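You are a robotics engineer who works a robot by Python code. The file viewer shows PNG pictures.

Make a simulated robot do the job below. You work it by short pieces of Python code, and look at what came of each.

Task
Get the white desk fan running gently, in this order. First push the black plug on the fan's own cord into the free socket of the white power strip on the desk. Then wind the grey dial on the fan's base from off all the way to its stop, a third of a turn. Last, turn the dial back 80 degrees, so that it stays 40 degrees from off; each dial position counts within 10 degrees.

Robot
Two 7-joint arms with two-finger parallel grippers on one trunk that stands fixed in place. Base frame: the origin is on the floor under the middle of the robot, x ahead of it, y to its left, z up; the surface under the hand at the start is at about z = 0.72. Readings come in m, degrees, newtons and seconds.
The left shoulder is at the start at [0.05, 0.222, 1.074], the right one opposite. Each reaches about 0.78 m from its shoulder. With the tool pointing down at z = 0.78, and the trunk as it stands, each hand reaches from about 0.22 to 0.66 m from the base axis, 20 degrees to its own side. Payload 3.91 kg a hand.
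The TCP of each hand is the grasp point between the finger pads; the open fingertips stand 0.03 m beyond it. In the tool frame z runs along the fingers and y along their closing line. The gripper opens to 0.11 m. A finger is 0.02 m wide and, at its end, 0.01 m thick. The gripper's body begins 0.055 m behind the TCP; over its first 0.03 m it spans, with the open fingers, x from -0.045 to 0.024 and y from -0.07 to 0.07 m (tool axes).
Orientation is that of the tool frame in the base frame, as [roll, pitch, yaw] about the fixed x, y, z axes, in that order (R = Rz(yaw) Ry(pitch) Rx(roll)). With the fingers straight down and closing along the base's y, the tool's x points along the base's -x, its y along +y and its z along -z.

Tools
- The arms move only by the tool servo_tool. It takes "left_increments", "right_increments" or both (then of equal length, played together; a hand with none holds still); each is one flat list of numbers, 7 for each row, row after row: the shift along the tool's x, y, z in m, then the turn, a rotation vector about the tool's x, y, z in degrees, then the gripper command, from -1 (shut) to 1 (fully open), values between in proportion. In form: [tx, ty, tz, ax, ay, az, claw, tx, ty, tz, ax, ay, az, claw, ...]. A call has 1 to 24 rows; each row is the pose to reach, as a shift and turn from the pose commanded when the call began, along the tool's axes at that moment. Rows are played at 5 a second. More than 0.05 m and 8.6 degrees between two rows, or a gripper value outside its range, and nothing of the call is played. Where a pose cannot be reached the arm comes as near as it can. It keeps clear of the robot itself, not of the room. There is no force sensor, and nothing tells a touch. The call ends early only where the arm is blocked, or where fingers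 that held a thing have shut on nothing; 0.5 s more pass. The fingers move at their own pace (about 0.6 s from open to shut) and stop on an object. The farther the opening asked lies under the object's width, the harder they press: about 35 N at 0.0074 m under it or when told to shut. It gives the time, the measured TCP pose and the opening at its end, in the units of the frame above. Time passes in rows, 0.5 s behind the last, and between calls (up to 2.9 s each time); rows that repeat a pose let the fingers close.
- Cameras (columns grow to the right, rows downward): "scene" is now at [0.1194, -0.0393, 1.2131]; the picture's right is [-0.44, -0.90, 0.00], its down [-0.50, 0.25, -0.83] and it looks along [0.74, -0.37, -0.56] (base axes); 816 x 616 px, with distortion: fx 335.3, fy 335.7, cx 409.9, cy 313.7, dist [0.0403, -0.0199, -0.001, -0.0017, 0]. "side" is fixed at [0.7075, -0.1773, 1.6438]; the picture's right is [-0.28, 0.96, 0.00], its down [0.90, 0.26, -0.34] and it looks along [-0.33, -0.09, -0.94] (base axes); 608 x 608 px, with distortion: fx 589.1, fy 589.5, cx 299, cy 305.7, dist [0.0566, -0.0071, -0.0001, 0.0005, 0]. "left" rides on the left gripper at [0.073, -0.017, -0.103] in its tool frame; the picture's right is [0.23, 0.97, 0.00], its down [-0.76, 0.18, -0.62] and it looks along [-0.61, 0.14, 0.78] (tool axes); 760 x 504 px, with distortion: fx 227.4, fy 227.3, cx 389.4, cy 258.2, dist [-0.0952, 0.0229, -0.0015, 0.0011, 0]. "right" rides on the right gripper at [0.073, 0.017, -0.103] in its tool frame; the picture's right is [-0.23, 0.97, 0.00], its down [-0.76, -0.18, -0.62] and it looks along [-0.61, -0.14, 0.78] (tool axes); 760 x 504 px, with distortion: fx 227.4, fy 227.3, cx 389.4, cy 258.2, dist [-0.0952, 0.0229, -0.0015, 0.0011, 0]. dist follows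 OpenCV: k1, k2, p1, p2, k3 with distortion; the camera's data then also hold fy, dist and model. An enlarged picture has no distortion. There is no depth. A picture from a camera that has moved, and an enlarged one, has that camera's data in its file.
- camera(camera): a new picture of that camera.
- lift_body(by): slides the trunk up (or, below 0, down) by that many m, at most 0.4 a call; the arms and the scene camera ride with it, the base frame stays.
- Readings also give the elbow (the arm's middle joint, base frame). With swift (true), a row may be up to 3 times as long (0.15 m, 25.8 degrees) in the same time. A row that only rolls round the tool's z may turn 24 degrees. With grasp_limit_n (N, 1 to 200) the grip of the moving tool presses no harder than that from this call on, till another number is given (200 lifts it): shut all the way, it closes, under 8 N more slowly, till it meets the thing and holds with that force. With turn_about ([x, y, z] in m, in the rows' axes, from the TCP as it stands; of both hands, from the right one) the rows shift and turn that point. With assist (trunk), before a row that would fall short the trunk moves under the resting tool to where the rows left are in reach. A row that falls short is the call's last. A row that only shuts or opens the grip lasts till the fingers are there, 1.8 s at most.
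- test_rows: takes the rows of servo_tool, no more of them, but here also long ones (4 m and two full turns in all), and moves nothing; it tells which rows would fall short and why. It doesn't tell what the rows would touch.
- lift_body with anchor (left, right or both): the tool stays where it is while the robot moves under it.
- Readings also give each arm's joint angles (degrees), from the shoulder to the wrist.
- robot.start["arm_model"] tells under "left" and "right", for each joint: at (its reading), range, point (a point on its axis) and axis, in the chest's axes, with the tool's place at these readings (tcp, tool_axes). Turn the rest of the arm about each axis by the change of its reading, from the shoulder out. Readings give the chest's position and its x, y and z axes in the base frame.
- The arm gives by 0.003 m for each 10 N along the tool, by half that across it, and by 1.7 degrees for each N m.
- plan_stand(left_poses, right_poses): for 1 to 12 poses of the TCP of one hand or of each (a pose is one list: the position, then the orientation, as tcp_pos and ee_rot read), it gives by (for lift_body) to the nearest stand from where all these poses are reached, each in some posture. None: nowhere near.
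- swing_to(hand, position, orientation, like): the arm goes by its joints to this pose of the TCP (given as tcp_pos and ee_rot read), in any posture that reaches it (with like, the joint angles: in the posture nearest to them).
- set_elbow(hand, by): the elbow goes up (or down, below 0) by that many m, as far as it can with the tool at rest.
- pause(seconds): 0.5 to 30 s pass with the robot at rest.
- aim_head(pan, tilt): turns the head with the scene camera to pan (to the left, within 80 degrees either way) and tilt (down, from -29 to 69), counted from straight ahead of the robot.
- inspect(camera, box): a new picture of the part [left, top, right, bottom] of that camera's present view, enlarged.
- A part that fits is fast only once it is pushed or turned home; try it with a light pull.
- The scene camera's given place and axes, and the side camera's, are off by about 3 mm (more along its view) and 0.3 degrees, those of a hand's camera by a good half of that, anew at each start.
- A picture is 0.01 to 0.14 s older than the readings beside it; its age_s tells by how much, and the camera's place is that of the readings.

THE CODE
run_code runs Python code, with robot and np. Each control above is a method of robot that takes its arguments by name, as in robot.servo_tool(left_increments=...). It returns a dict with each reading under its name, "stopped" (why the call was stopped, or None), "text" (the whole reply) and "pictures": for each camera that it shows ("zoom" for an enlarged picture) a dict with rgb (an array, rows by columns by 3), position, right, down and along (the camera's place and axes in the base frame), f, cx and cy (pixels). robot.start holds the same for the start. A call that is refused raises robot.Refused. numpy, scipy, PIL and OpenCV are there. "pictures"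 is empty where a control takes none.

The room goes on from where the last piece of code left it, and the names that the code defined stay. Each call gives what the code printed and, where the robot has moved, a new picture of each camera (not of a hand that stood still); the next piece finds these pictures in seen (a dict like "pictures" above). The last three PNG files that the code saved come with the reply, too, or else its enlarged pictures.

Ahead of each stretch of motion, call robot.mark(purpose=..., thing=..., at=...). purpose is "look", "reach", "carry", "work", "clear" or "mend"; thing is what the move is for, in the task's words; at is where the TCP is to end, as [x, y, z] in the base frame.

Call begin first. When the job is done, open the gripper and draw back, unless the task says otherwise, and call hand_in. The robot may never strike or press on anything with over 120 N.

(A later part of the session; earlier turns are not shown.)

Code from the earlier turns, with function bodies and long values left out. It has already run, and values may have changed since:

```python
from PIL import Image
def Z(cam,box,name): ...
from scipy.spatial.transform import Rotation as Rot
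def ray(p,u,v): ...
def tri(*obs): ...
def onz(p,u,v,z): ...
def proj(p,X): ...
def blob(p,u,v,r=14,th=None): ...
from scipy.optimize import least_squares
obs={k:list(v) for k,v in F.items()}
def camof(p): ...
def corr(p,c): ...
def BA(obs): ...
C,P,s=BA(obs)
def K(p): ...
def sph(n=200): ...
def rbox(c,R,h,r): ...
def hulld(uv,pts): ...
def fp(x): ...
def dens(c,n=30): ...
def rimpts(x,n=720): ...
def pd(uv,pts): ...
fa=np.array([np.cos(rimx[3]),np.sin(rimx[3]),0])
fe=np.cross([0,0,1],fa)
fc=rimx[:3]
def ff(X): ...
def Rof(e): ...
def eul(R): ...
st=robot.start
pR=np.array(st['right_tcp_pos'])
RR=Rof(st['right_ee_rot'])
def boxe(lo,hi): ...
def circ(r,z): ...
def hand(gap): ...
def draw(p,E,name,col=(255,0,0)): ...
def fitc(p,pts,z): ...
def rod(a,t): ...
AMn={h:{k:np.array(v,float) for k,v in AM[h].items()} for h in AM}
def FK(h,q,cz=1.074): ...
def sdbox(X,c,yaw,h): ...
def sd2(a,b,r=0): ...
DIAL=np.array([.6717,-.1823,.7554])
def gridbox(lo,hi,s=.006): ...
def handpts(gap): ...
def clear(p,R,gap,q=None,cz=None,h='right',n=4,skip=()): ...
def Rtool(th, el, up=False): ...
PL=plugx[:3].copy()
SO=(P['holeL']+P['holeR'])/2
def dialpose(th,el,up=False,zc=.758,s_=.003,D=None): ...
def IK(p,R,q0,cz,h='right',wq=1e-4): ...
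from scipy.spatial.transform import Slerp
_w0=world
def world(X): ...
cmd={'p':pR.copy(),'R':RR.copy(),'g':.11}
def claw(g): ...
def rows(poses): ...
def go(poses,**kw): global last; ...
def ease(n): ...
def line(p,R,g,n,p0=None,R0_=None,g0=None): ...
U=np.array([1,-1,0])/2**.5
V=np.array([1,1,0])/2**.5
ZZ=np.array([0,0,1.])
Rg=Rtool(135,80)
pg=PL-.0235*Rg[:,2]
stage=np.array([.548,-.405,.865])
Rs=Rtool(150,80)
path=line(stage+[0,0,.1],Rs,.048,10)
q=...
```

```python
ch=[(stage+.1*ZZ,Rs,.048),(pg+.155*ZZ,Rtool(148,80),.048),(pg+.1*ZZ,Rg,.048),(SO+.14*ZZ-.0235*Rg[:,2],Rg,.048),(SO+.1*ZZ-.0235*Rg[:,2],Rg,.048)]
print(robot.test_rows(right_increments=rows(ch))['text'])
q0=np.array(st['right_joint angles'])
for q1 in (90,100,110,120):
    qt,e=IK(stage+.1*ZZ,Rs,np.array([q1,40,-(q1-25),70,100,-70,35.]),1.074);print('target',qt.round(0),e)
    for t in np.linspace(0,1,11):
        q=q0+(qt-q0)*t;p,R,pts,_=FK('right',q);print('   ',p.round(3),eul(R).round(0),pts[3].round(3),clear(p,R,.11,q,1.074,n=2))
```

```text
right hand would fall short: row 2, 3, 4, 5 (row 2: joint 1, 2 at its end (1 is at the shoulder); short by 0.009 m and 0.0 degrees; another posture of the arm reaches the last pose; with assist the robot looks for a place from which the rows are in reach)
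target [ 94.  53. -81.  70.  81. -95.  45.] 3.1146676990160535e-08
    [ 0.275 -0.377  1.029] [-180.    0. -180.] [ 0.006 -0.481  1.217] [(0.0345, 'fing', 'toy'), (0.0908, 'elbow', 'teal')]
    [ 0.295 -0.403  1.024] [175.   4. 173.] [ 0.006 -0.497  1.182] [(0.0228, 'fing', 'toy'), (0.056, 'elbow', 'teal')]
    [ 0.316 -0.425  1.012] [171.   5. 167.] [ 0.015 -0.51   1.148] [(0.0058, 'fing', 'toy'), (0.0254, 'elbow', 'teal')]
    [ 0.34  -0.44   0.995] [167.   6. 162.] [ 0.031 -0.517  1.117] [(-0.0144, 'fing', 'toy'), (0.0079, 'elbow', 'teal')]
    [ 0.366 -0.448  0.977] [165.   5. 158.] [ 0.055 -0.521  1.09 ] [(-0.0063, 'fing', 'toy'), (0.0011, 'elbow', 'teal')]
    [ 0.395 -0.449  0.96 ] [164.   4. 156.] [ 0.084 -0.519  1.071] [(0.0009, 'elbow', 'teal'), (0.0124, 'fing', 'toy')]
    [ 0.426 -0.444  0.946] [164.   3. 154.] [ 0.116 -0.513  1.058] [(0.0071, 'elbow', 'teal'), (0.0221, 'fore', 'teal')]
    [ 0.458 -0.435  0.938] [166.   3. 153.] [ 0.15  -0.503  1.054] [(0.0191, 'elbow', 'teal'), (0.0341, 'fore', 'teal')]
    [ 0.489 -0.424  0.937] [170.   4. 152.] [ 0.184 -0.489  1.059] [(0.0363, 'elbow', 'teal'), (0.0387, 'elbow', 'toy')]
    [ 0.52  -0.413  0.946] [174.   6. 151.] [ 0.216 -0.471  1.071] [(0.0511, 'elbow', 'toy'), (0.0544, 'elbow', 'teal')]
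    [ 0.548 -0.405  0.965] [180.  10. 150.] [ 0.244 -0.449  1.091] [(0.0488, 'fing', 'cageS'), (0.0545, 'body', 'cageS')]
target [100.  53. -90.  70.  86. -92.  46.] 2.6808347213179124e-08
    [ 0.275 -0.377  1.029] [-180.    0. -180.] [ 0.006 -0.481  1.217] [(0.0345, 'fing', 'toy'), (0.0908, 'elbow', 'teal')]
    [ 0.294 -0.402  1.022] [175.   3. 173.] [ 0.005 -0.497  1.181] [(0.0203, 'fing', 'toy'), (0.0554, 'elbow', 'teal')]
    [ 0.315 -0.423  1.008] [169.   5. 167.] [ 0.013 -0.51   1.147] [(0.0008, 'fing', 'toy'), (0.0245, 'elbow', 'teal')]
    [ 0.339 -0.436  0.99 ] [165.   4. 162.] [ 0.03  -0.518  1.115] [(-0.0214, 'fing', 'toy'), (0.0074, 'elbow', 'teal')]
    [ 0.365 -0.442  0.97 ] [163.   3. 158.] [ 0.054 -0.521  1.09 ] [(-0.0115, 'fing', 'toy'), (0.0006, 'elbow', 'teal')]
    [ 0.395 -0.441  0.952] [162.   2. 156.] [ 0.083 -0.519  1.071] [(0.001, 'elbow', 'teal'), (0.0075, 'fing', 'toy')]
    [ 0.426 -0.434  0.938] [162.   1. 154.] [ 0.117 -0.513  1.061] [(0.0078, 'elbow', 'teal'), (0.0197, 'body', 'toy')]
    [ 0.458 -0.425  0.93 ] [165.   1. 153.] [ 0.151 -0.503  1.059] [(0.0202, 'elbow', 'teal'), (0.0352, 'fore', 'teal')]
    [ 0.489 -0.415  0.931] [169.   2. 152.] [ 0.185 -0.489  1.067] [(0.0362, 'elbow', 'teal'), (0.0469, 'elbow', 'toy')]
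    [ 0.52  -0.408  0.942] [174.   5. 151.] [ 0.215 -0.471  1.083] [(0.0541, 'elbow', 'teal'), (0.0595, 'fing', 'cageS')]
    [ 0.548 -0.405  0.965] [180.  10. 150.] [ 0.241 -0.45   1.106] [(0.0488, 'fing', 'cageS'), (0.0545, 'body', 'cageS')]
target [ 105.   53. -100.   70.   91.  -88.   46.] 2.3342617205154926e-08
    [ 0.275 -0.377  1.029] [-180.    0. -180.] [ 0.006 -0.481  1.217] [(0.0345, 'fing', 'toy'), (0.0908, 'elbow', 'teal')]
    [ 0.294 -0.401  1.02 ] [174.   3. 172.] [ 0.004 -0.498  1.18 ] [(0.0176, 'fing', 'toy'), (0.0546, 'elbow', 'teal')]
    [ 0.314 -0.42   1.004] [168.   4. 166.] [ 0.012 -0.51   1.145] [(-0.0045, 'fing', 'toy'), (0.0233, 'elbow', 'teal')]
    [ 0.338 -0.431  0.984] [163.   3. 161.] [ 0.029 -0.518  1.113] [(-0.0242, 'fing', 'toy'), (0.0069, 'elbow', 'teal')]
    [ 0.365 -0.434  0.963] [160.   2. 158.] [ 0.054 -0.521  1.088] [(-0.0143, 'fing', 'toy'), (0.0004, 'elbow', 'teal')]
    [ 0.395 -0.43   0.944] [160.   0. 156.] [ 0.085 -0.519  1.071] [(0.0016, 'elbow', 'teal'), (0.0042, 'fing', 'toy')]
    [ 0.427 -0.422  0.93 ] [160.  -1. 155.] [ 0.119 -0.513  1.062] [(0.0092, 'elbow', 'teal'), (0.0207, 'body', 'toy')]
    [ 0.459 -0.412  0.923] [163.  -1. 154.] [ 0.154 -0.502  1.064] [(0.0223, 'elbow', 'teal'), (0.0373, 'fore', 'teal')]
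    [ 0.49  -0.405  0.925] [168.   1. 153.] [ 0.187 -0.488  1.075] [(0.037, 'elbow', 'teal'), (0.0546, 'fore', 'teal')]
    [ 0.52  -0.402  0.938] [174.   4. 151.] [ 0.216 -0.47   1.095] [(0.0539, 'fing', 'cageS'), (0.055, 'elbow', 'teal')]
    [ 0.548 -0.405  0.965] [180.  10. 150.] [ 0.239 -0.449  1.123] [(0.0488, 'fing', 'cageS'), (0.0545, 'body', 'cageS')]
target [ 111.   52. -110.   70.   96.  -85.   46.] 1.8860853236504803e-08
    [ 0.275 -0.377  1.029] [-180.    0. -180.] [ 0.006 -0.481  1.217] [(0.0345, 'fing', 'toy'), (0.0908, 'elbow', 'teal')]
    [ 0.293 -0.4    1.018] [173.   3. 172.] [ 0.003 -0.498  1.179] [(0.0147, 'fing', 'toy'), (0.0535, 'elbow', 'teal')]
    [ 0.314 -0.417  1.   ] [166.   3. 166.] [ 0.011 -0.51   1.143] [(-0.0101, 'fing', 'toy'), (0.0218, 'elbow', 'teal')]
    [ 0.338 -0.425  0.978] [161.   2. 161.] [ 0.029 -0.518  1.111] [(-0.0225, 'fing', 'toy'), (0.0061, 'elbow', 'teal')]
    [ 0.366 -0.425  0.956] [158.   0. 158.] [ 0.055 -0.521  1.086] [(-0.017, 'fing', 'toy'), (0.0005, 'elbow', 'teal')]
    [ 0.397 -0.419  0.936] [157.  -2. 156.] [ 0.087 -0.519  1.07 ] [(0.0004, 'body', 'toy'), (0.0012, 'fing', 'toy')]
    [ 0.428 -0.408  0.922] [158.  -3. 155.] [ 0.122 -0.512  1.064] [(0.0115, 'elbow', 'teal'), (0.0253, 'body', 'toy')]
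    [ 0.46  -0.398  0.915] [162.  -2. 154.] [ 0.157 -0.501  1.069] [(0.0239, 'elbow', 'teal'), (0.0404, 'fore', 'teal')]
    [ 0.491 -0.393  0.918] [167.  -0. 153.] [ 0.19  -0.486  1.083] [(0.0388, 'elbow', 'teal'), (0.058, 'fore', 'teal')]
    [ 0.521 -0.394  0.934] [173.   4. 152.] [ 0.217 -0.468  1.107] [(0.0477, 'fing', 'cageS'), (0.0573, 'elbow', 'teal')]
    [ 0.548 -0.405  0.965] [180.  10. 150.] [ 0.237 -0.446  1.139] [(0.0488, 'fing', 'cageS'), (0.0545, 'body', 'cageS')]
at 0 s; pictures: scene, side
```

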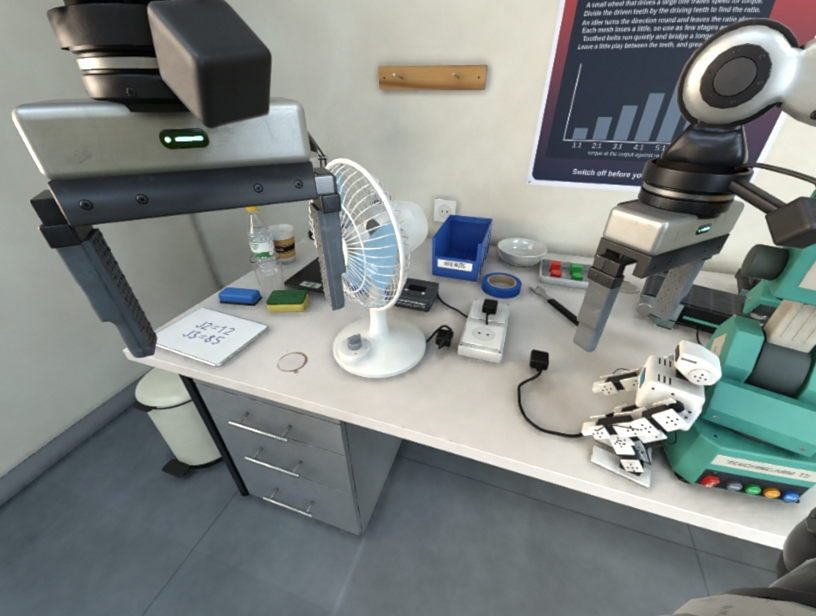

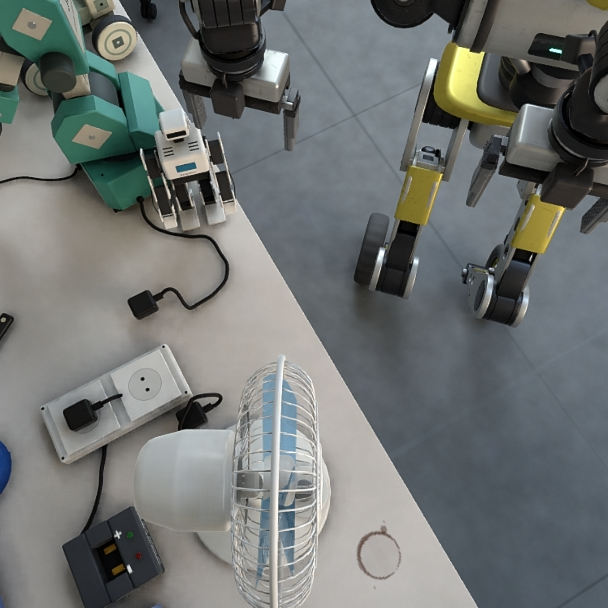

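```python
zs11=Z('scene',[570,220,816,520],'a.png')
zd11=Z('side',[0,0,250,250],'b.png')
zr11=Z('right',[0,20,400,350],'c.png')
```

```text
at 0 s; pictures: a.png, b.png, c.png
```

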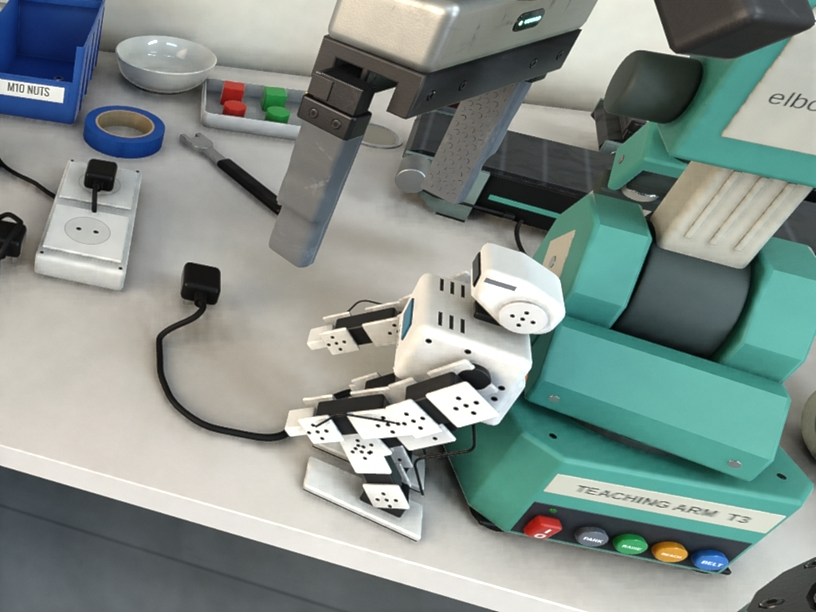

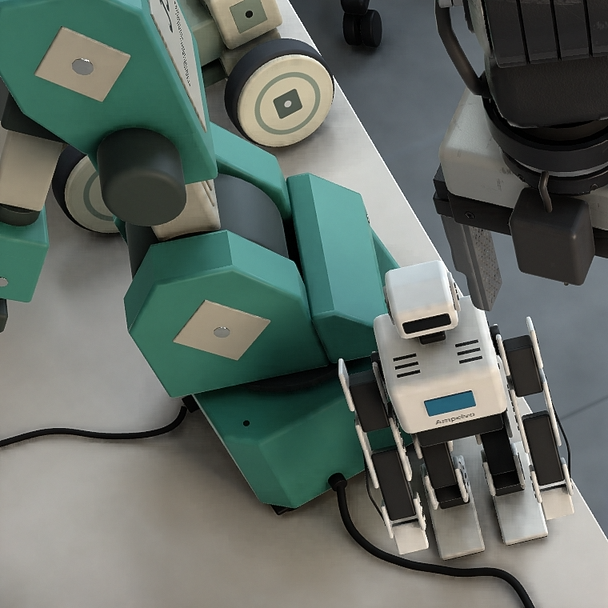

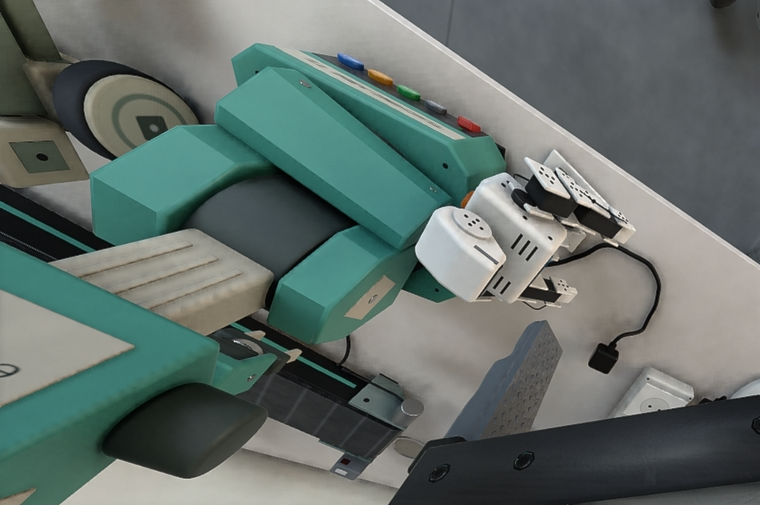

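```python
A,B,Cc=K(zs11),K(zd11),K(zr11)
for k,o in {'visor':[(A,476,268),(B,427,323)],'toydisp':[(A,407,320),(B,449,404)],'ear':[(A,524,317),(Cc,473,222)],'handL':[(A,297,422),(B,556,505)],'handR':[(A,316,340),(B,410,540)],'shoulder':[(A,466,405),(B,534,355),(Cc,546,180)],
 'tealcorner':[(A,668,155),(B,215,177),(Cc,219,345)],'label':[(A,722,137),(B,207,131),(Cc,134,346)],'motorend':[(A,622,85),(B,142,192)],'tealsh':[(B,221,331),(Cc,373,298)],'headtop':[(A,550,272),(B,410,272)]}.items(): print(k,*tri(*o))
for z in (1.05,1.1,1.15): print(z,[onz(B,*uv,z) for uv in [(82,66),(135,0),(185,0),(165,100)]])
```

```text
visor [ 0.2624 -0.4869  0.9351] [0.0001 0.0001]
toydisp [ 0.2791 -0.4781  0.8793] [0.0002 0.0002]
ear [ 0.2276 -0.4827  0.9252] [0.0004 0.0004]
handL [ 0.287  -0.4158  0.7974] [0.0008 0.0008]
handR [ 0.3374 -0.4997  0.7954] [0.0014 0.0014]
shoulder [ 0.2213 -0.4467  0.8706] [0.004  0.0051 0.0012]
tealcorner [ 0.2429 -0.6058  0.9963] [0.0005 0.0001 0.0004]
label [ 0.2287 -0.6098  1.0152] [0.0001 0.0002 0.0001]
motorend [ 0.2844 -0.619   1.0241] [0.0019 0.0019]
tealsh [ 0.2684 -0.6328  0.8794] [0.0002 0.0002]
headtop [ 0.2363 -0.5057  0.9444] [0.0015 0.0015]
1.05 [array([ 0.2338, -0.6655,  1.05  ]), array([ 0.1845, -0.6572,  1.05  ]), array([ 0.1772, -0.6315,  1.05  ]), array([ 0.2427, -0.6146,  1.05  ])]
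1.1 [array([ 0.2737, -0.6245,  1.1   ]), array([ 0.2286, -0.6169,  1.1   ]), array([ 0.2219, -0.5933,  1.1   ]), array([ 0.2819, -0.5778,  1.1   ])]
1.15 [array([ 0.3136, -0.5834,  1.15  ]), array([ 0.2727, -0.5765,  1.15  ]), array([ 0.2666, -0.5551,  1.15  ]), array([ 0.321 , -0.5411,  1.15  ])]
at 0 s; pictures: none, as the robot has not moved
```

```python
def world(X):
    d=_w0(X);Y=X-fc;a=Y@fa;rr=np.hypot(Y@fe,Y[:,2]);d['cageS']=sd2(np.abs(a)-.044,rr-.135)
    d['toy']=np.minimum.reduce([sdbox(X,[.245,-.497,.92],30,[.027,.022,.028]),sdbox(X,[.255,-.492,.81],30,[.035,.062,.1]),sdbox(X,[.29,-.47,.78],30,[.04,.06,.06])])
    d['teal']=sdbox(X,[.3,-.745,.92],0,[.15,.15,.2]);return d
stage=np.array([.535,-.39,.91]);Rs=Rtool(152,80)
for q1 in (110,125):
    qt,e=IK(stage+.1*ZZ,Rs,np.array([q1,40,-(q1-25),70,100,-70,35.]),1.074);print('target',qt.round(0),e)
    for t in np.linspace(0,1,11):
        q=q0+(qt-q0)*t;p,R,pts,_=FK('right',q);print('   ',p.round(3),eul(R).round(0),pts[3].round(3),clear(p,R,.11,q,1.074,n=2))
    for p,R in [(stage,Rs),(pg+.062*ZZ-.025*V,Rtool(150,80)),(pg+.055*ZZ+.005*U,Rtool(148,80)),(pg+.022*ZZ+.002*U,Rg),(pg,Rg),(SO+.04*ZZ-.0235*Rg[:,2],Rg),(SO+.012*ZZ-.0235*Rg[:,2],Rg)]:
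        q,e=IK(p,R,q,.974);print(q.round(0),round(e,4),FK('right',q,.974)[2][3],clear(p,R,.044,q,.974,n=4,skip=(('fing','desk'),('fing','base'),('fing','strip'))))
    pa,Ra=dialpose(170,24.5);pa=pa-.1*Ra[:,2]
    for p,R,g in line(pa+.1*ZZ,Ra,.05,10,p0=p+.05*ZZ,R0_=R):
        q,e=IK(p,R,q,.974)
    print(q.round(0))
    for th in (170,150,135,125,150,170,190,205):
        p,R=dialpose(th,24.5);q,e=IK(p,R,q,.874);print(th,q.round(0),round(e,4),FK('right',q,.874)[2][3],clear(p,R,.032,q,.874,n=4,skip=(('fing','desk'),('fing','base'),('fing','ped'))))
```

```text
[ 0.311 -0.418  1.009] [168.   4. 167.] [ 0.011 -0.51   1.144] [(0.0307, 'fing', 'toy'), (0.0567, 'elbow', 'teal')]
    [ 0.334 -0.427  0.992] [164.   3. 162.] [ 0.028 -0.518  1.113] [(0.03, 'elbow', 'teal'), (0.0353, 'fing', 'toy')]
    [ 0.36  -0.429  0.975] [161.   2. 160.] [ 0.053 -0.521  1.088] [(0.0175, 'elbow', 'teal'), (0.0325, 'fore', 'teal')]
    [ 0.39  -0.423  0.961] [160.   1. 158.] [ 0.084 -0.519  1.072] [(0.0189, 'elbow', 'teal'), (0.0339, 'fore', 'teal')]
    [ 0.421 -0.414  0.953] [161.  -0. 157.] [ 0.119 -0.513  1.066] [(0.0268, 'elbow', 'teal'), (0.0418, 'fore', 'teal')]
    [ 0.452 -0.403  0.952] [163.  -0. 156.] [ 0.153 -0.503  1.071] [(0.0374, 'elbow', 'teal'), (0.0552, 'fore', 'teal')]
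    [ 0.483 -0.394  0.96 ] [168.   1. 155.] [ 0.186 -0.488  1.085] [(0.0517, 'elbow', 'teal'), (0.0623, 'fing', 'cageS')]
    [ 0.511 -0.389  0.979] [173.   5. 154.] [ 0.213 -0.47   1.108] [(0.0435, 'fing', 'cageS'), (0.0537, 'fing', 'cage')]
    [ 0.535 -0.39   1.01 ] [180.  10. 152.] [ 0.233 -0.449  1.139] [(0.0376, 'fing', 'cageS'), (0.0455, 'fing', 'cage')]
[110.  53. -99.  73.  92. -94.  46.] 0.0 [ 0.2331 -0.4493  1.039 ] [(0.0395, 'elbow', 'toy'), (0.0451, 'body', 'cageS'), (0.0554, 'body', 'cage'), (0.0666, 'fing', 'cageS')]
[ 100.   42. -100.   54.   91.  -84.   42.] 0.0 [ 0.2802 -0.409   1.011 ] [(0.032, 'elbow', 'toy'), (0.0372, 'body', 'cageS'), (0.0388, 'body', 'cage'), (0.0415, 'body', 'motor')]
[  98.   36. -100.   45.   92.  -84.   41.] 0.0 [ 0.3006 -0.3815  1.0066] [(0.0149, 'cam', 'cageS'), (0.0249, 'cam', 'cage'), (0.0257, 'body', 'motor'), (0.0275, 'body', 'cage')]
[  95.   35. -101.   46.   91.  -81.   56.] 0.0 [ 0.3037 -0.3787  0.9935] [(0.0071, 'cam', 'cageS'), (0.0145, 'cam', 'cage'), (0.0261, 'wrist', 'cage'), (0.0263, 'wrist', 'cageS')]
[  93.   36. -102.   47.   90.  -79.   57.] 0.0 [ 0.3034 -0.3801  0.984 ] [(0.0202, 'cam', 'cageS'), (0.0239, 'wrist', 'cage'), (0.0247, 'wrist', 'cageS'), (0.0248, 'cam', 'cage')]
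[  98.   45. -101.   47.   91.  -83.   47.] 0.0 [ 0.2728 -0.4195  1.0008] [(0.016, 'elbow', 'toy'), (0.0694, 'fing', 'plug2'), (0.0768, 'wrist', 'motor'), (0.0779, 'cam', 'cageS')]
[  95.   45. -102.   47.   91.  -80.   47.] 0.0 [ 0.2731 -0.4203  0.9893] [(0.0074, 'elbow', 'toy'), (0.0685, 'fing', 'plug2'), (0.0739, 'fore', 'toy'), (0.0768, 'wrist', 'motor')]
[ 106.   40. -104.  114.   34.  -79.   94.]
170 [  99.   34. -106.   91.   30.  -64.   90.] 0.0 [ 0.3059 -0.372   0.9101] [(0.0115, 'cam', 'desk'), (0.0131, 'box', 'cageS'), (0.0146, 'fing', 'neck'), (0.0154, 'elbow', 'toy')]
150 [  98.   21. -105.   80.   33.  -83.   98.] 0.0 [ 0.3326 -0.3125  0.9076] [(0.0157, 'cam', 'desk'), (0.0165, 'box', 'cageS'), (0.0187, 'fing', 'neck'), (0.0268, 'box', 'cage')]
135 [  96.   11. -104.   65.   36.  -93.  101.] 0.0 [ 0.3451 -0.2592  0.8995] [(0.0164, 'cam', 'desk'), (0.0241, 'fing', 'neck'), (0.0252, 'box', 'cageS'), (0.0342, 'box', 'cage')]
125 [  94.    3. -103.   50.   38.  -97.  101.] 0.0 [ 0.3479 -0.2163  0.8909] [(0.0157, 'cam', 'desk'), (0.0285, 'fing', 'neck'), (0.031, 'box', 'cageS'), (0.0387, 'box', 'cage')]
150 [  97.   21. -104.   80.   33.  -83.   98.] 0.0 [ 0.3327 -0.3129  0.9061] [(0.0157, 'cam', 'desk'), (0.0165, 'box', 'cageS'), (0.0187, 'fing', 'neck'), (0.0268, 'box', 'cage')]
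170 [  99.   34. -105.   91.   30.  -64.   90.] 0.0 [ 0.3059 -0.3724  0.9086] [(0.0115, 'cam', 'desk'), (0.0131, 'box', 'cageS'), (0.0146, 'fing', 'neck'), (0.0151, 'elbow', 'toy')]
190 [ 101.   43. -108.   93.   33.  -38.   76.] 0.0 [ 0.2771 -0.4127  0.9114] [(-0.0311, 'elbow', 'toy'), (0.0115, 'cam', 'desk'), (0.0125, 'fing', 'neck'), (0.0133, 'box', 'cage')]
205 [ 111.   43. -125.   88.   45.  -13.   66.] 0.0 [ 0.2667 -0.4149  0.9459] [(-0.0165, 'elbow', 'toy'), (0.0104, 'fing', 'neck'), (0.0111, 'box', 'cage'), (0.0115, 'cam', 'desk')]
target [ 117.   52. -109.   73.   97.  -90.   46.] 2.1001759802850284e-08
    [ 0.275 -0.377  1.029] [-180.    0. -180.] [ 0.006 -0.481  1.217] [(0.0568, 'fing', 'toy'), (0.1259, 'elbow', 'teal')]
    [ 0.291 -0.399  1.02 ] [173.   3. 172.] [ 0.002 -0.498  1.179] [(0.0384, 'fing', 'toy'), (0.0887, 'elbow', 'teal')]
    [ 0.31  -0.414  1.004] [167.   3. 167.] [ 0.01  -0.51   1.142] [(0.0293, 'fing', 'toy'), (0.0546, 'elbow', 'teal')]
    [ 0.334 -0.421  0.986] [161.   2. 162.] [ 0.028 -0.518  1.11 ] [(0.0283, 'elbow', 'teal'), (0.0351, 'fing', 'toy')]
    [ 0.362 -0.419  0.968] [158.   1. 160.] [ 0.055 -0.521  1.086] [(0.0175, 'elbow', 'teal'), (0.0325, 'fore', 'teal')]
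    [ 0.392 -0.411  0.953] [157.  -1. 159.] [ 0.087 -0.519  1.072] [(0.0202, 'elbow', 'teal'), (0.0352, 'fore', 'teal')]
    [ 0.423 -0.399  0.945] [158.  -2. 158.] [ 0.123 -0.512  1.068] [(0.0283, 'elbow', 'teal'), (0.0443, 'fore', 'teal')]
    [ 0.454 -0.388  0.945] [162.  -2. 157.] [ 0.157 -0.501  1.076] [(0.0388, 'elbow', 'teal'), (0.0585, 'fore', 'teal')]
    [ 0.484 -0.381  0.954] [167.   0. 156.] [ 0.188 -0.486  1.095] [(0.0526, 'fing', 'cageS'), (0.0537, 'elbow', 'teal')]
    [ 0.511 -0.381  0.975] [173.   4. 154.] [ 0.213 -0.468  1.122] [(0.0364, 'fing', 'cageS'), (0.0464, 'fing', 'cage')]
    [ 0.535 -0.39   1.01 ] [180.  10. 152.] [ 0.229 -0.446  1.157] [(0.0376, 'fing', 'cageS'), (0.0455, 'fing', 'cage')]
[ 117.   52. -109.   73.   97.  -90.   46.] 0.0 [ 0.2291 -0.4465  1.0571] [(0.0451, 'body', 'cageS'), (0.0554, 'body', 'cage'), (0.0581, 'elbow', 'toy'), (0.0666, 'fing', 'cageS')]
[ 104.   42. -110.   54.   98.  -81.   41.] 0.0 [ 0.2797 -0.4061  1.026 ] [(0.0372, 'body', 'cageS'), (0.0388, 'body', 'cage'), (0.0415, 'body', 'motor'), (0.0417, 'cam', 'cageS')]
[ 102.   35. -109.   45.   99.  -81.   41.] 0.0 [ 0.3003 -0.3789  1.0194] [(0.0149, 'cam', 'cageS'), (0.0249, 'cam', 'cage'), (0.0257, 'body', 'motor'), (0.0275, 'body', 'cage')]
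[  99.   34. -111.   46.   98.  -78.   56.] 0.0 [ 0.3042 -0.3756  1.0068] [(0.0071, 'cam', 'cageS'), (0.0145, 'cam', 'cage'), (0.0261, 'wrist', 'cage'), (0.0262, 'wrist', 'cageS')]
[  97.   35. -111.   47.   98.  -76.   57.] 0.0 [ 0.3044 -0.3769  0.9974] [(0.0202, 'cam', 'cageS'), (0.024, 'wrist', 'cage'), (0.0246, 'wrist', 'cageS'), (0.0248, 'cam', 'cage')]
[ 102.   44. -111.   47.   98.  -80.   47.] 0.0 [ 0.2731 -0.4169  1.0135] [(0.0275, 'elbow', 'toy'), (0.0694, 'fing', 'plug2'), (0.0767, 'wrist', 'motor'), (0.0779, 'cam', 'cageS')]
[  99.   44. -111.   47.   98.  -77.   47.] 0.0 [ 0.2742 -0.4177  1.0019] [(0.0183, 'elbow', 'toy'), (0.0685, 'fing', 'plug2'), (0.0768, 'wrist', 'motor'), (0.0793, 'fore', 'toy')]
[ 113.   38. -112.  114.   36.  -76.   99.]
170 [ 105.   32. -114.   91.   32.  -61.   95.] 0.0 [ 0.3055 -0.3649  0.9337] [(0.0115, 'cam', 'desk'), (0.0131, 'box', 'cageS'), (0.0146, 'fing', 'neck'), (0.0179, 'box', 'cage')]
150 [ 103.   20. -113.   80.   38.  -80.  102.] 0.0 [ 0.3313 -0.3056  0.9295] [(0.0157, 'cam', 'desk'), (0.0165, 'box', 'cageS'), (0.0187, 'fing', 'neck'), (0.0268, 'box', 'cage')]
135 [ 100.   10. -111.   65.   43.  -90.  104.] 0.0 [ 0.3436 -0.2536  0.9175] [(0.0164, 'cam', 'desk'), (0.0241, 'fing', 'neck'), (0.0252, 'box', 'cageS'), (0.0342, 'box', 'cage')]
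125 [  97.    2. -111.   50.   45.  -95.  104.] 0.0 [ 0.3467 -0.2122  0.9045] [(0.0157, 'cam', 'desk'), (0.0285, 'fing', 'neck'), (0.031, 'box', 'cageS'), (0.0387, 'box', 'cage')]
150 [ 102.   20. -112.   80.   38.  -80.  102.] 0.0 [ 0.3315 -0.3065  0.9272] [(0.0157, 'cam', 'desk'), (0.0165, 'box', 'cageS'), (0.0187, 'fing', 'neck'), (0.0268, 'box', 'cage')]
170 [ 104.   32. -113.   91.   32.  -61.   95.] 0.0 [ 0.3056 -0.3659  0.9309] [(0.0115, 'cam', 'desk'), (0.0131, 'box', 'cageS'), (0.0146, 'fing', 'neck'), (0.0179, 'box', 'cage')]
190 [ 107.   41. -117.   93.   32.  -36.   83.] 0.0 [ 0.2778 -0.4061  0.9334] [(-0.0187, 'elbow', 'toy'), (0.0115, 'cam', 'desk'), (0.0125, 'fing', 'neck'), (0.0133, 'box', 'cage')]
205 [ 114.   42. -130.   88.   38.  -11.   77.] 0.0 [ 0.2677 -0.4086  0.9583] [(-0.0034, 'elbow', 'toy'), (0.0104, 'fing', 'neck'), (0.0111, 'box', 'cage'), (0.0115, 'cam', 'desk')]
at 0 s; pictures: none, as the robot has not moved
```

```python
def IKq3(p,R,q3,cz,qi):
    lo,hi=AMn['right']['range'].T
    def f(q):
        a,B_,_,_=FK('right',q,cz);return np.concatenate([(a-p),.2*Rot.from_matrix(R.T@B_).as_rotvec(),[.01*np.radians(q[2]-q3)]])
    s=least_squares(f,qi,bounds=(lo,hi));return s.x,np.linalg.norm(s.fun)
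for tp in ([.53,-.41,.97],[.53,-.41,.99],[.55,-.42,.97],[.51,-.40,.98]):
  for q3 in (-110,-120,-130,-140):
    qt,e=IKq3(np.array(tp),Rs,q3,1.074,np.array([117,52,q3,73,97,-90,46.]))
    res=[];zm=9
    for t in np.linspace(0,1,15):
        q=q0+(qt-q0)*t;p,R,pts,_=FK('right',q);res+=clear(p,R,.11,q,1.074,n=5);zm=min(zm,p[2])
    b={}
    for d,k,o in sorted(res): b.setdefault(o,(d,k))
    print(tp,qt.round(0),round(e,4),'dip',round(tp[2]-zm,3),b)
```

```text
[0.53, -0.41, 0.97] [ 113.   56. -110.   75.   95.  -86.   45.] 0.0 dip 0.046 {'teal': (0.0168, 'elbow'), 'toy': (0.0274, 'fing'), 'cageS': (0.0558, 'fing'), 'cage': (0.0647, 'fing')}
[0.53, -0.41, 0.97] [ 119.   54. -120.   75.  100.  -82.   44.] 0.0 dip 0.053 {'teal': (0.0176, 'elbow'), 'toy': (0.0282, 'fing'), 'cageS': (0.0507, 'fing'), 'cage': (0.0608, 'fing'), 'motor': (0.0869, 'fing')}
[0.53, -0.41, 0.97] [ 125.   52. -130.   75.  106.  -78.   43.] 0.0 dip 0.062 {'teal': (0.019, 'elbow'), 'toy': (0.0266, 'fing'), 'cageS': (0.0447, 'fing'), 'cage': (0.0548, 'fing'), 'motor': (0.0869, 'fing')}
[0.53, -0.41, 0.97] [ 130.   49. -140.   75.  112.  -73.   42.] 0.0 dip 0.071 {'teal': (0.0203, 'elbow'), 'toy': (0.0266, 'fing'), 'cageS': (0.0373, 'fing'), 'cage': (0.0456, 'fing'), 'motor': (0.0869, 'fing')}
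[0.53, -0.41, 0.99] [ 115.   55. -110.   73.   96.  -88.   44.] 0.0 dip 0.055 {'teal': (0.0164, 'elbow'), 'toy': (0.0278, 'fing'), 'cageS': (0.0541, 'fing'), 'cage': (0.0642, 'fing'), 'motor': (0.0858, 'fing')}
[0.53, -0.41, 0.99] [ 121.   54. -120.   73.  101.  -84.   44.] 0.0 dip 0.063 {'teal': (0.0171, 'elbow'), 'toy': (0.0289, 'fing'), 'cageS': (0.0486, 'fing'), 'cage': (0.0587, 'fing'), 'motor': (0.0858, 'fing')}
[0.53, -0.41, 0.99] [ 127.   51. -130.   73.  107.  -80.   43.] 0.0 dip 0.071 {'teal': (0.0186, 'elbow'), 'toy': (0.0272, 'fing'), 'cageS': (0.0412, 'fing'), 'cage': (0.051, 'fing'), 'motor': (0.0858, 'fing')}
[0.53, -0.41, 0.99] [ 132.   48. -140.   73.  114.  -76.   41.] 0.0 dip 0.08 {'teal': (0.0198, 'elbow'), 'toy': (0.0269, 'fing'), 'cageS': (0.0336, 'fing'), 'cage': (0.0419, 'fing'), 'motor': (0.0858, 'fing')}
[0.55, -0.42, 0.97] [ 111.   52. -110.   67.   96.  -85.   40.] 0.0 dip 0.054 {'teal': (0.0133, 'elbow'), 'toy': (0.0303, 'fing'), 'cageS': (0.0587, 'fing'), 'cage': (0.0673, 'fing'), 'motor': (0.0703, 'fing')}
[0.55, -0.42, 0.97] [ 117.   51. -120.   67.  102.  -81.   40.] 0.0 dip 0.063 {'teal': (0.0142, 'elbow'), 'toy': (0.0292, 'fing'), 'cageS': (0.053, 'fing'), 'cage': (0.062, 'fing'), 'motor': (0.0703, 'fing')}
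[0.55, -0.42, 0.97] [ 122.   48. -130.   67.  109.  -77.   39.] 0.0 dip 0.072 {'teal': (0.0159, 'elbow'), 'toy': (0.0278, 'fing'), 'cageS': (0.0451, 'fing'), 'cage': (0.0551, 'fing'), 'motor': (0.0703, 'fing')}
[0.55, -0.42, 0.97] [ 126.   45. -140.   67.  116.  -73.   37.] 0.0 dip 0.083 {'teal': (0.0166, 'elbow'), 'toy': (0.0279, 'fing'), 'cageS': (0.0351, 'fing'), 'cage': (0.0455, 'fing'), 'motor': (0.0703, 'fing')}
[0.51, -0.4, 0.98] [ 116.   59. -110.   82.   95.  -88.   49.] 0.0 dip 0.044 {'teal': (0.0204, 'elbow'), 'toy': (0.025, 'fing'), 'cageS': (0.0537, 'fing'), 'cage': (0.064, 'fing')}
[0.51, -0.4, 0.98] [ 122.   57. -120.   82.   99.  -84.   48.] 0.0 dip 0.05 {'teal': (0.0207, 'elbow'), 'toy': (0.0261, 'fing'), 'cageS': (0.0496, 'fing'), 'cage': (0.0599, 'fing')}
[0.51, -0.4, 0.98] [ 128.   55. -130.   82.  104.  -80.   47.] 0.0 dip 0.057 {'teal': (0.0218, 'elbow'), 'toy': (0.0258, 'fing'), 'cageS': (0.0437, 'fing'), 'cage': (0.0539, 'fing')}
[0.51, -0.4, 0.98] [ 134.   52. -140.   82.  110.  -75.   46.] 0.0 dip 0.065 {'teal': (0.0239, 'elbow'), 'toy': (0.0254, 'fing'), 'cageS': (0.0378, 'fing'), 'cage': (0.0477, 'fing'), 'motor': (0.1028, 'fing')}
at 0 s; pictures: none, as the robot has not moved
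```

```python
tp=np.array([.51,-.40,.968]);Rs=Rtool(155,80)
qt,e=IKq3(tp,Rs,-126,1.074,np.array([117,52,-125,73,97,-90,46.]));print(qt,e)
robot.mark(purpose='reach',thing="the black plug on the fan's cord",at=[float(x) for x in pg])
r=robot.swing_to(hand='right',position=[float(x) for x in tp],orientation=[float(x) for x in eul(Rs)],like=[float(x) for x in qt]);last=r
print(r['text'])
cmd['p'],cmd['R']=tp,Rs
for dz in (0,.07,.1,.125,.15):
    ch=[(pg+(.055+dz)*ZZ+.005*U,Rtool(148,80),.048),(pg+dz*ZZ,Rg,.048),(pg+(dz+.04)*ZZ,Rg,.048),(SO+(.04+dz)*ZZ-.0235*Rg[:,2],Rg,.048),(SO+dz*ZZ-.0235*Rg[:,2],Rg,.048)]
    pa,Ra=dialpose(170,24.5);ch.append((pa-.1*Ra[:,2]+dz*ZZ,Ra,.05))
    for th in (170,125,205): p,R=dialpose(th,24.5);ch.append((p+dz*ZZ,R,.05))
    print(dz,robot.test_rows(right_increments=rows(ch))['text'])
```

```text
[ 124.6832   56.8105 -126.       82.4034  101.7339  -79.6621   45.0494] 3.3627064308530187e-09
time: 3.8
left_tcp_pos: [0.3398, -0.0283, 1.1072]
left_ee_rot: [180.0, 0.0, -179.9]
left_finger_gap: 0.11
left_joint angles: [113.0, 7.5, -72.9, 89.9, -65.9, 108.7, -90.0]
left_elbow: [0.3208, 0.244, 1.1972]
right_tcp_pos: [0.51, -0.4008, 0.9684]
right_ee_rot: [-179.9, 10.0, 155.1]
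right_finger_gap: 0.1101
right_joint angles: [120.9, 58.0, -120.2, 82.2, 98.9, -82.0, 45.3]
right_elbow: [0.2013, -0.4635, 1.1546]
trunk travel left (down, up): [-0.316, 0.166]
chest position: [-0.0008, -0.0008, 1.0755]
chest axes: [[1.0, 0.0, 0.0001], [0.0, 1.0, 0.0001], [-0.0001, -0.0001, 1.0]]
head pan, tilt: [-26.4, 34.0]
0 every row is in reach
0.07 every row is in reach
0.1 every row is in reach
0.125 every row is in reach
0.15 every row is in reach
at 4 s; pictures: scene, right, side
```

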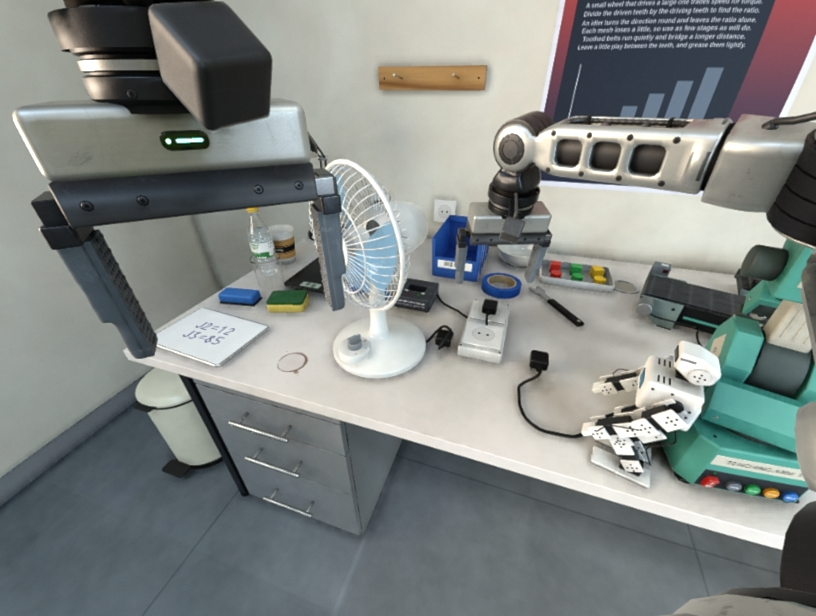

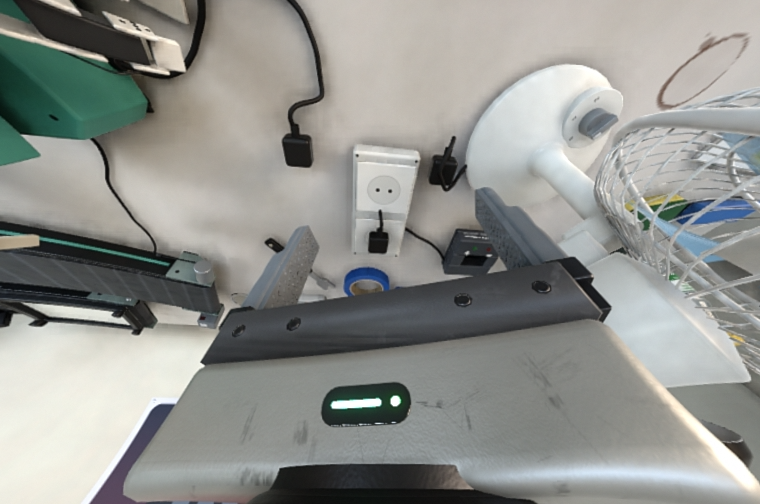

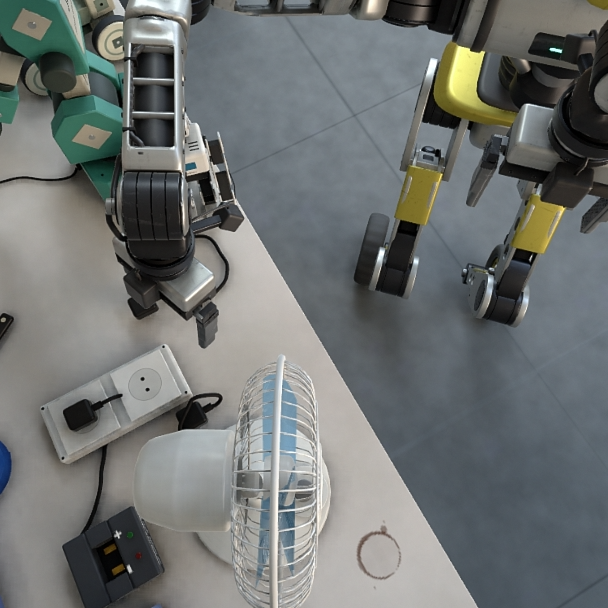

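```python
def Z(cam,box,name):
    r=robot.inspect(camera=cam,box=box); p=r['pictures']['zoom']; p['cam']=cam; Image.fromarray(p['rgb']).save(name); return p
h1=Z('right',[340,130,490,260],'a.png')
h1p=Z('right',[415,130,485,195],'b.png')
h1d=Z('right',[550,80,640,155],'c.png')
for k in ('holeL','holeR','scrL','scrR','scrFL','scrFR'):
    uv=proj(K(h1),P[k])[0];b=blob(h1,*uv,9);print(k,uv,b[1:])
for k in '012': print(k,proj(K(h1d),P[k]))
```

```text
holeL [281.3563 243.9975] (np.float64(282.45255474452557), np.float64(246.5182481751825))
holeR [234.8379 239.8817] (np.float64(236.05797101449275), np.float64(242.3768115942029))
scrL [381.3501 129.1424] (np.float64(381.8686868686869), np.float64(132.2828282828283))
scrR [156.3504 104.9757] (np.float64(157.8640776699029), np.float64(108.15533980582524))
scrFL [304.1845 487.1687] (np.float64(305.09375), np.float64(488.9375))
scrFR [150.6804 478.5367] (np.float64(152.0), np.float64(479.90625))
0 [[213.8279 388.2504]]
1 [[242.2403 254.9098]]
2 [[398.6827 123.4343]]
at 4 s; pictures: a.png, b.png, c.png
```

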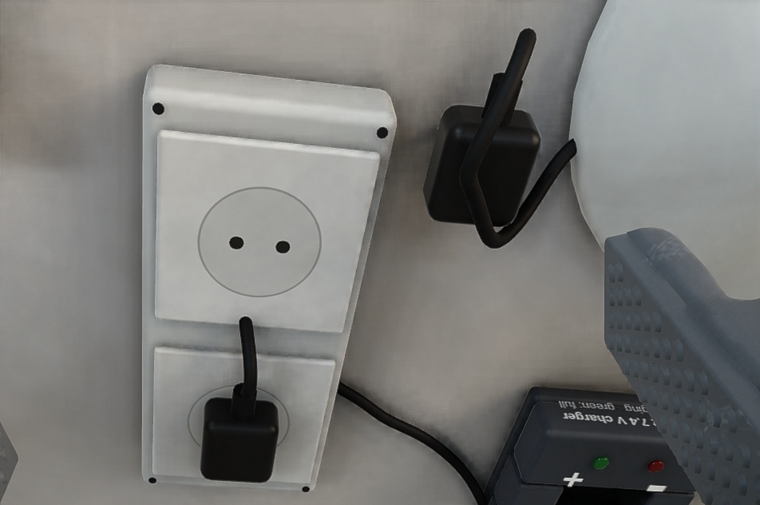

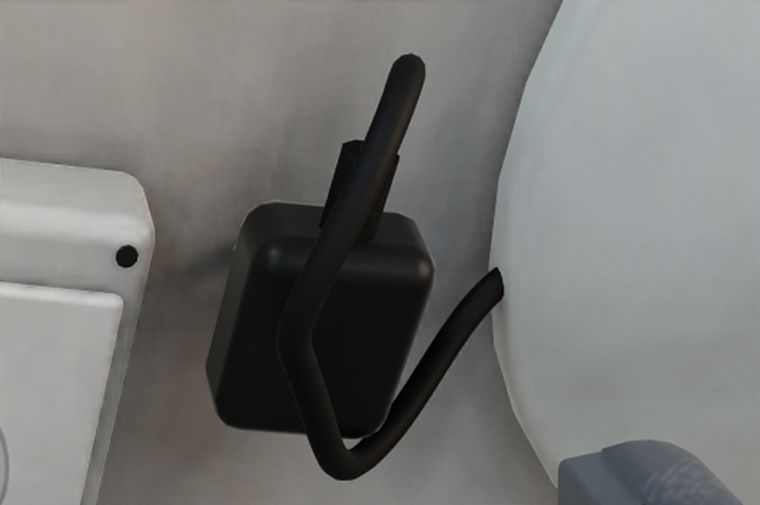

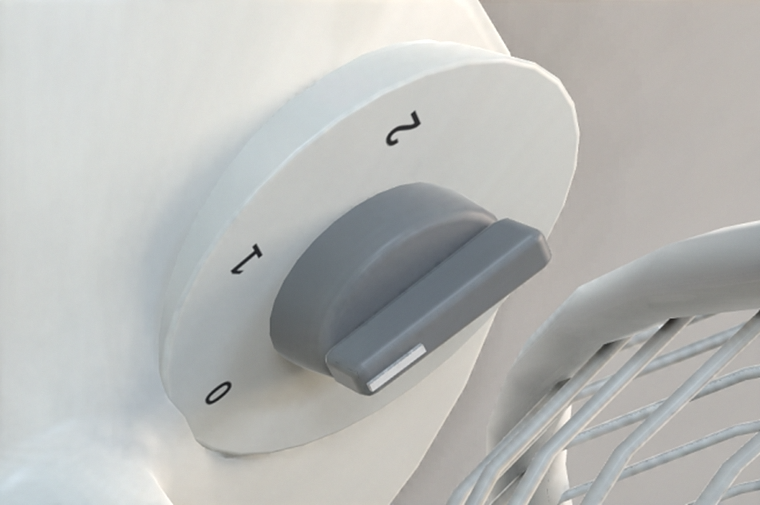

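```python
for k in ('holeL','holeR','scrL','scrR','scrFL','scrFR'):
    obs[k].append(blob(h1,*(proj(K(h1),P[k])[0]+[1,2]),11 if 'F' not in k else 7))
obs['0'].append((h1d,218,393));obs['1'].append((h1d,247,260));obs['2'].append((h1d,403,128))
r=robot.lift_body(by=-.09);last=r;print(r['text'])
cmd['p']=cmd['p']-.09*ZZ
def zat(cam,X,half,name):
    p=robot.camera(camera=cam)['pictures'][cam];p['cam']=cam;u,v=proj(K(p),X)[0];H,W=p['rgb'].shape[:2]
    hx=half*W/H
    return Z(cam,[int(max(0,u-hx)),int(max(0,v-half)),int(min(W,u+hx)),int(min(H,v+half))],name)
h2=zat('right',SO+.02*U,75,'a.png');h2p=zat('right',PL+[0,0,.005]-.01*U,42,'b.png');s2p=zat('scene',PL,20,'c.png')
```

```text
time: 5.5
left_tcp_pos: [0.3396, -0.0279, 1.0181]
left_ee_rot: [180.0, 0.0, 180.0]
left_finger_gap: 0.11
left_joint angles: [112.8, 7.3, -72.5, 89.7, -66.1, 109.1, -90.0]
left_elbow: [0.3219, 0.2414, 1.1078]
right_tcp_pos: [0.5096, -0.3998, 0.8781]
right_ee_rot: [-180.0, 10.0, 155.1]
right_finger_gap: 0.1101
right_joint angles: [121.3, 57.9, -120.6, 82.2, 99.3, -81.9, 45.2]
right_elbow: [0.2038, -0.4636, 1.0646]
trunk travel left (down, up): [-0.226, 0.256]
chest position: [-0.0003, 0.0008, 0.9843]
chest axes: [[1.0, 0.0, 0.0], [0.0, 1.0, 0.0], [0.0, 0.0, 1.0]]
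head pan, tilt: [-26.4, 34.0]
at 5 s; pictures: scene, right, left, side, a.png, b.png, c.png
```

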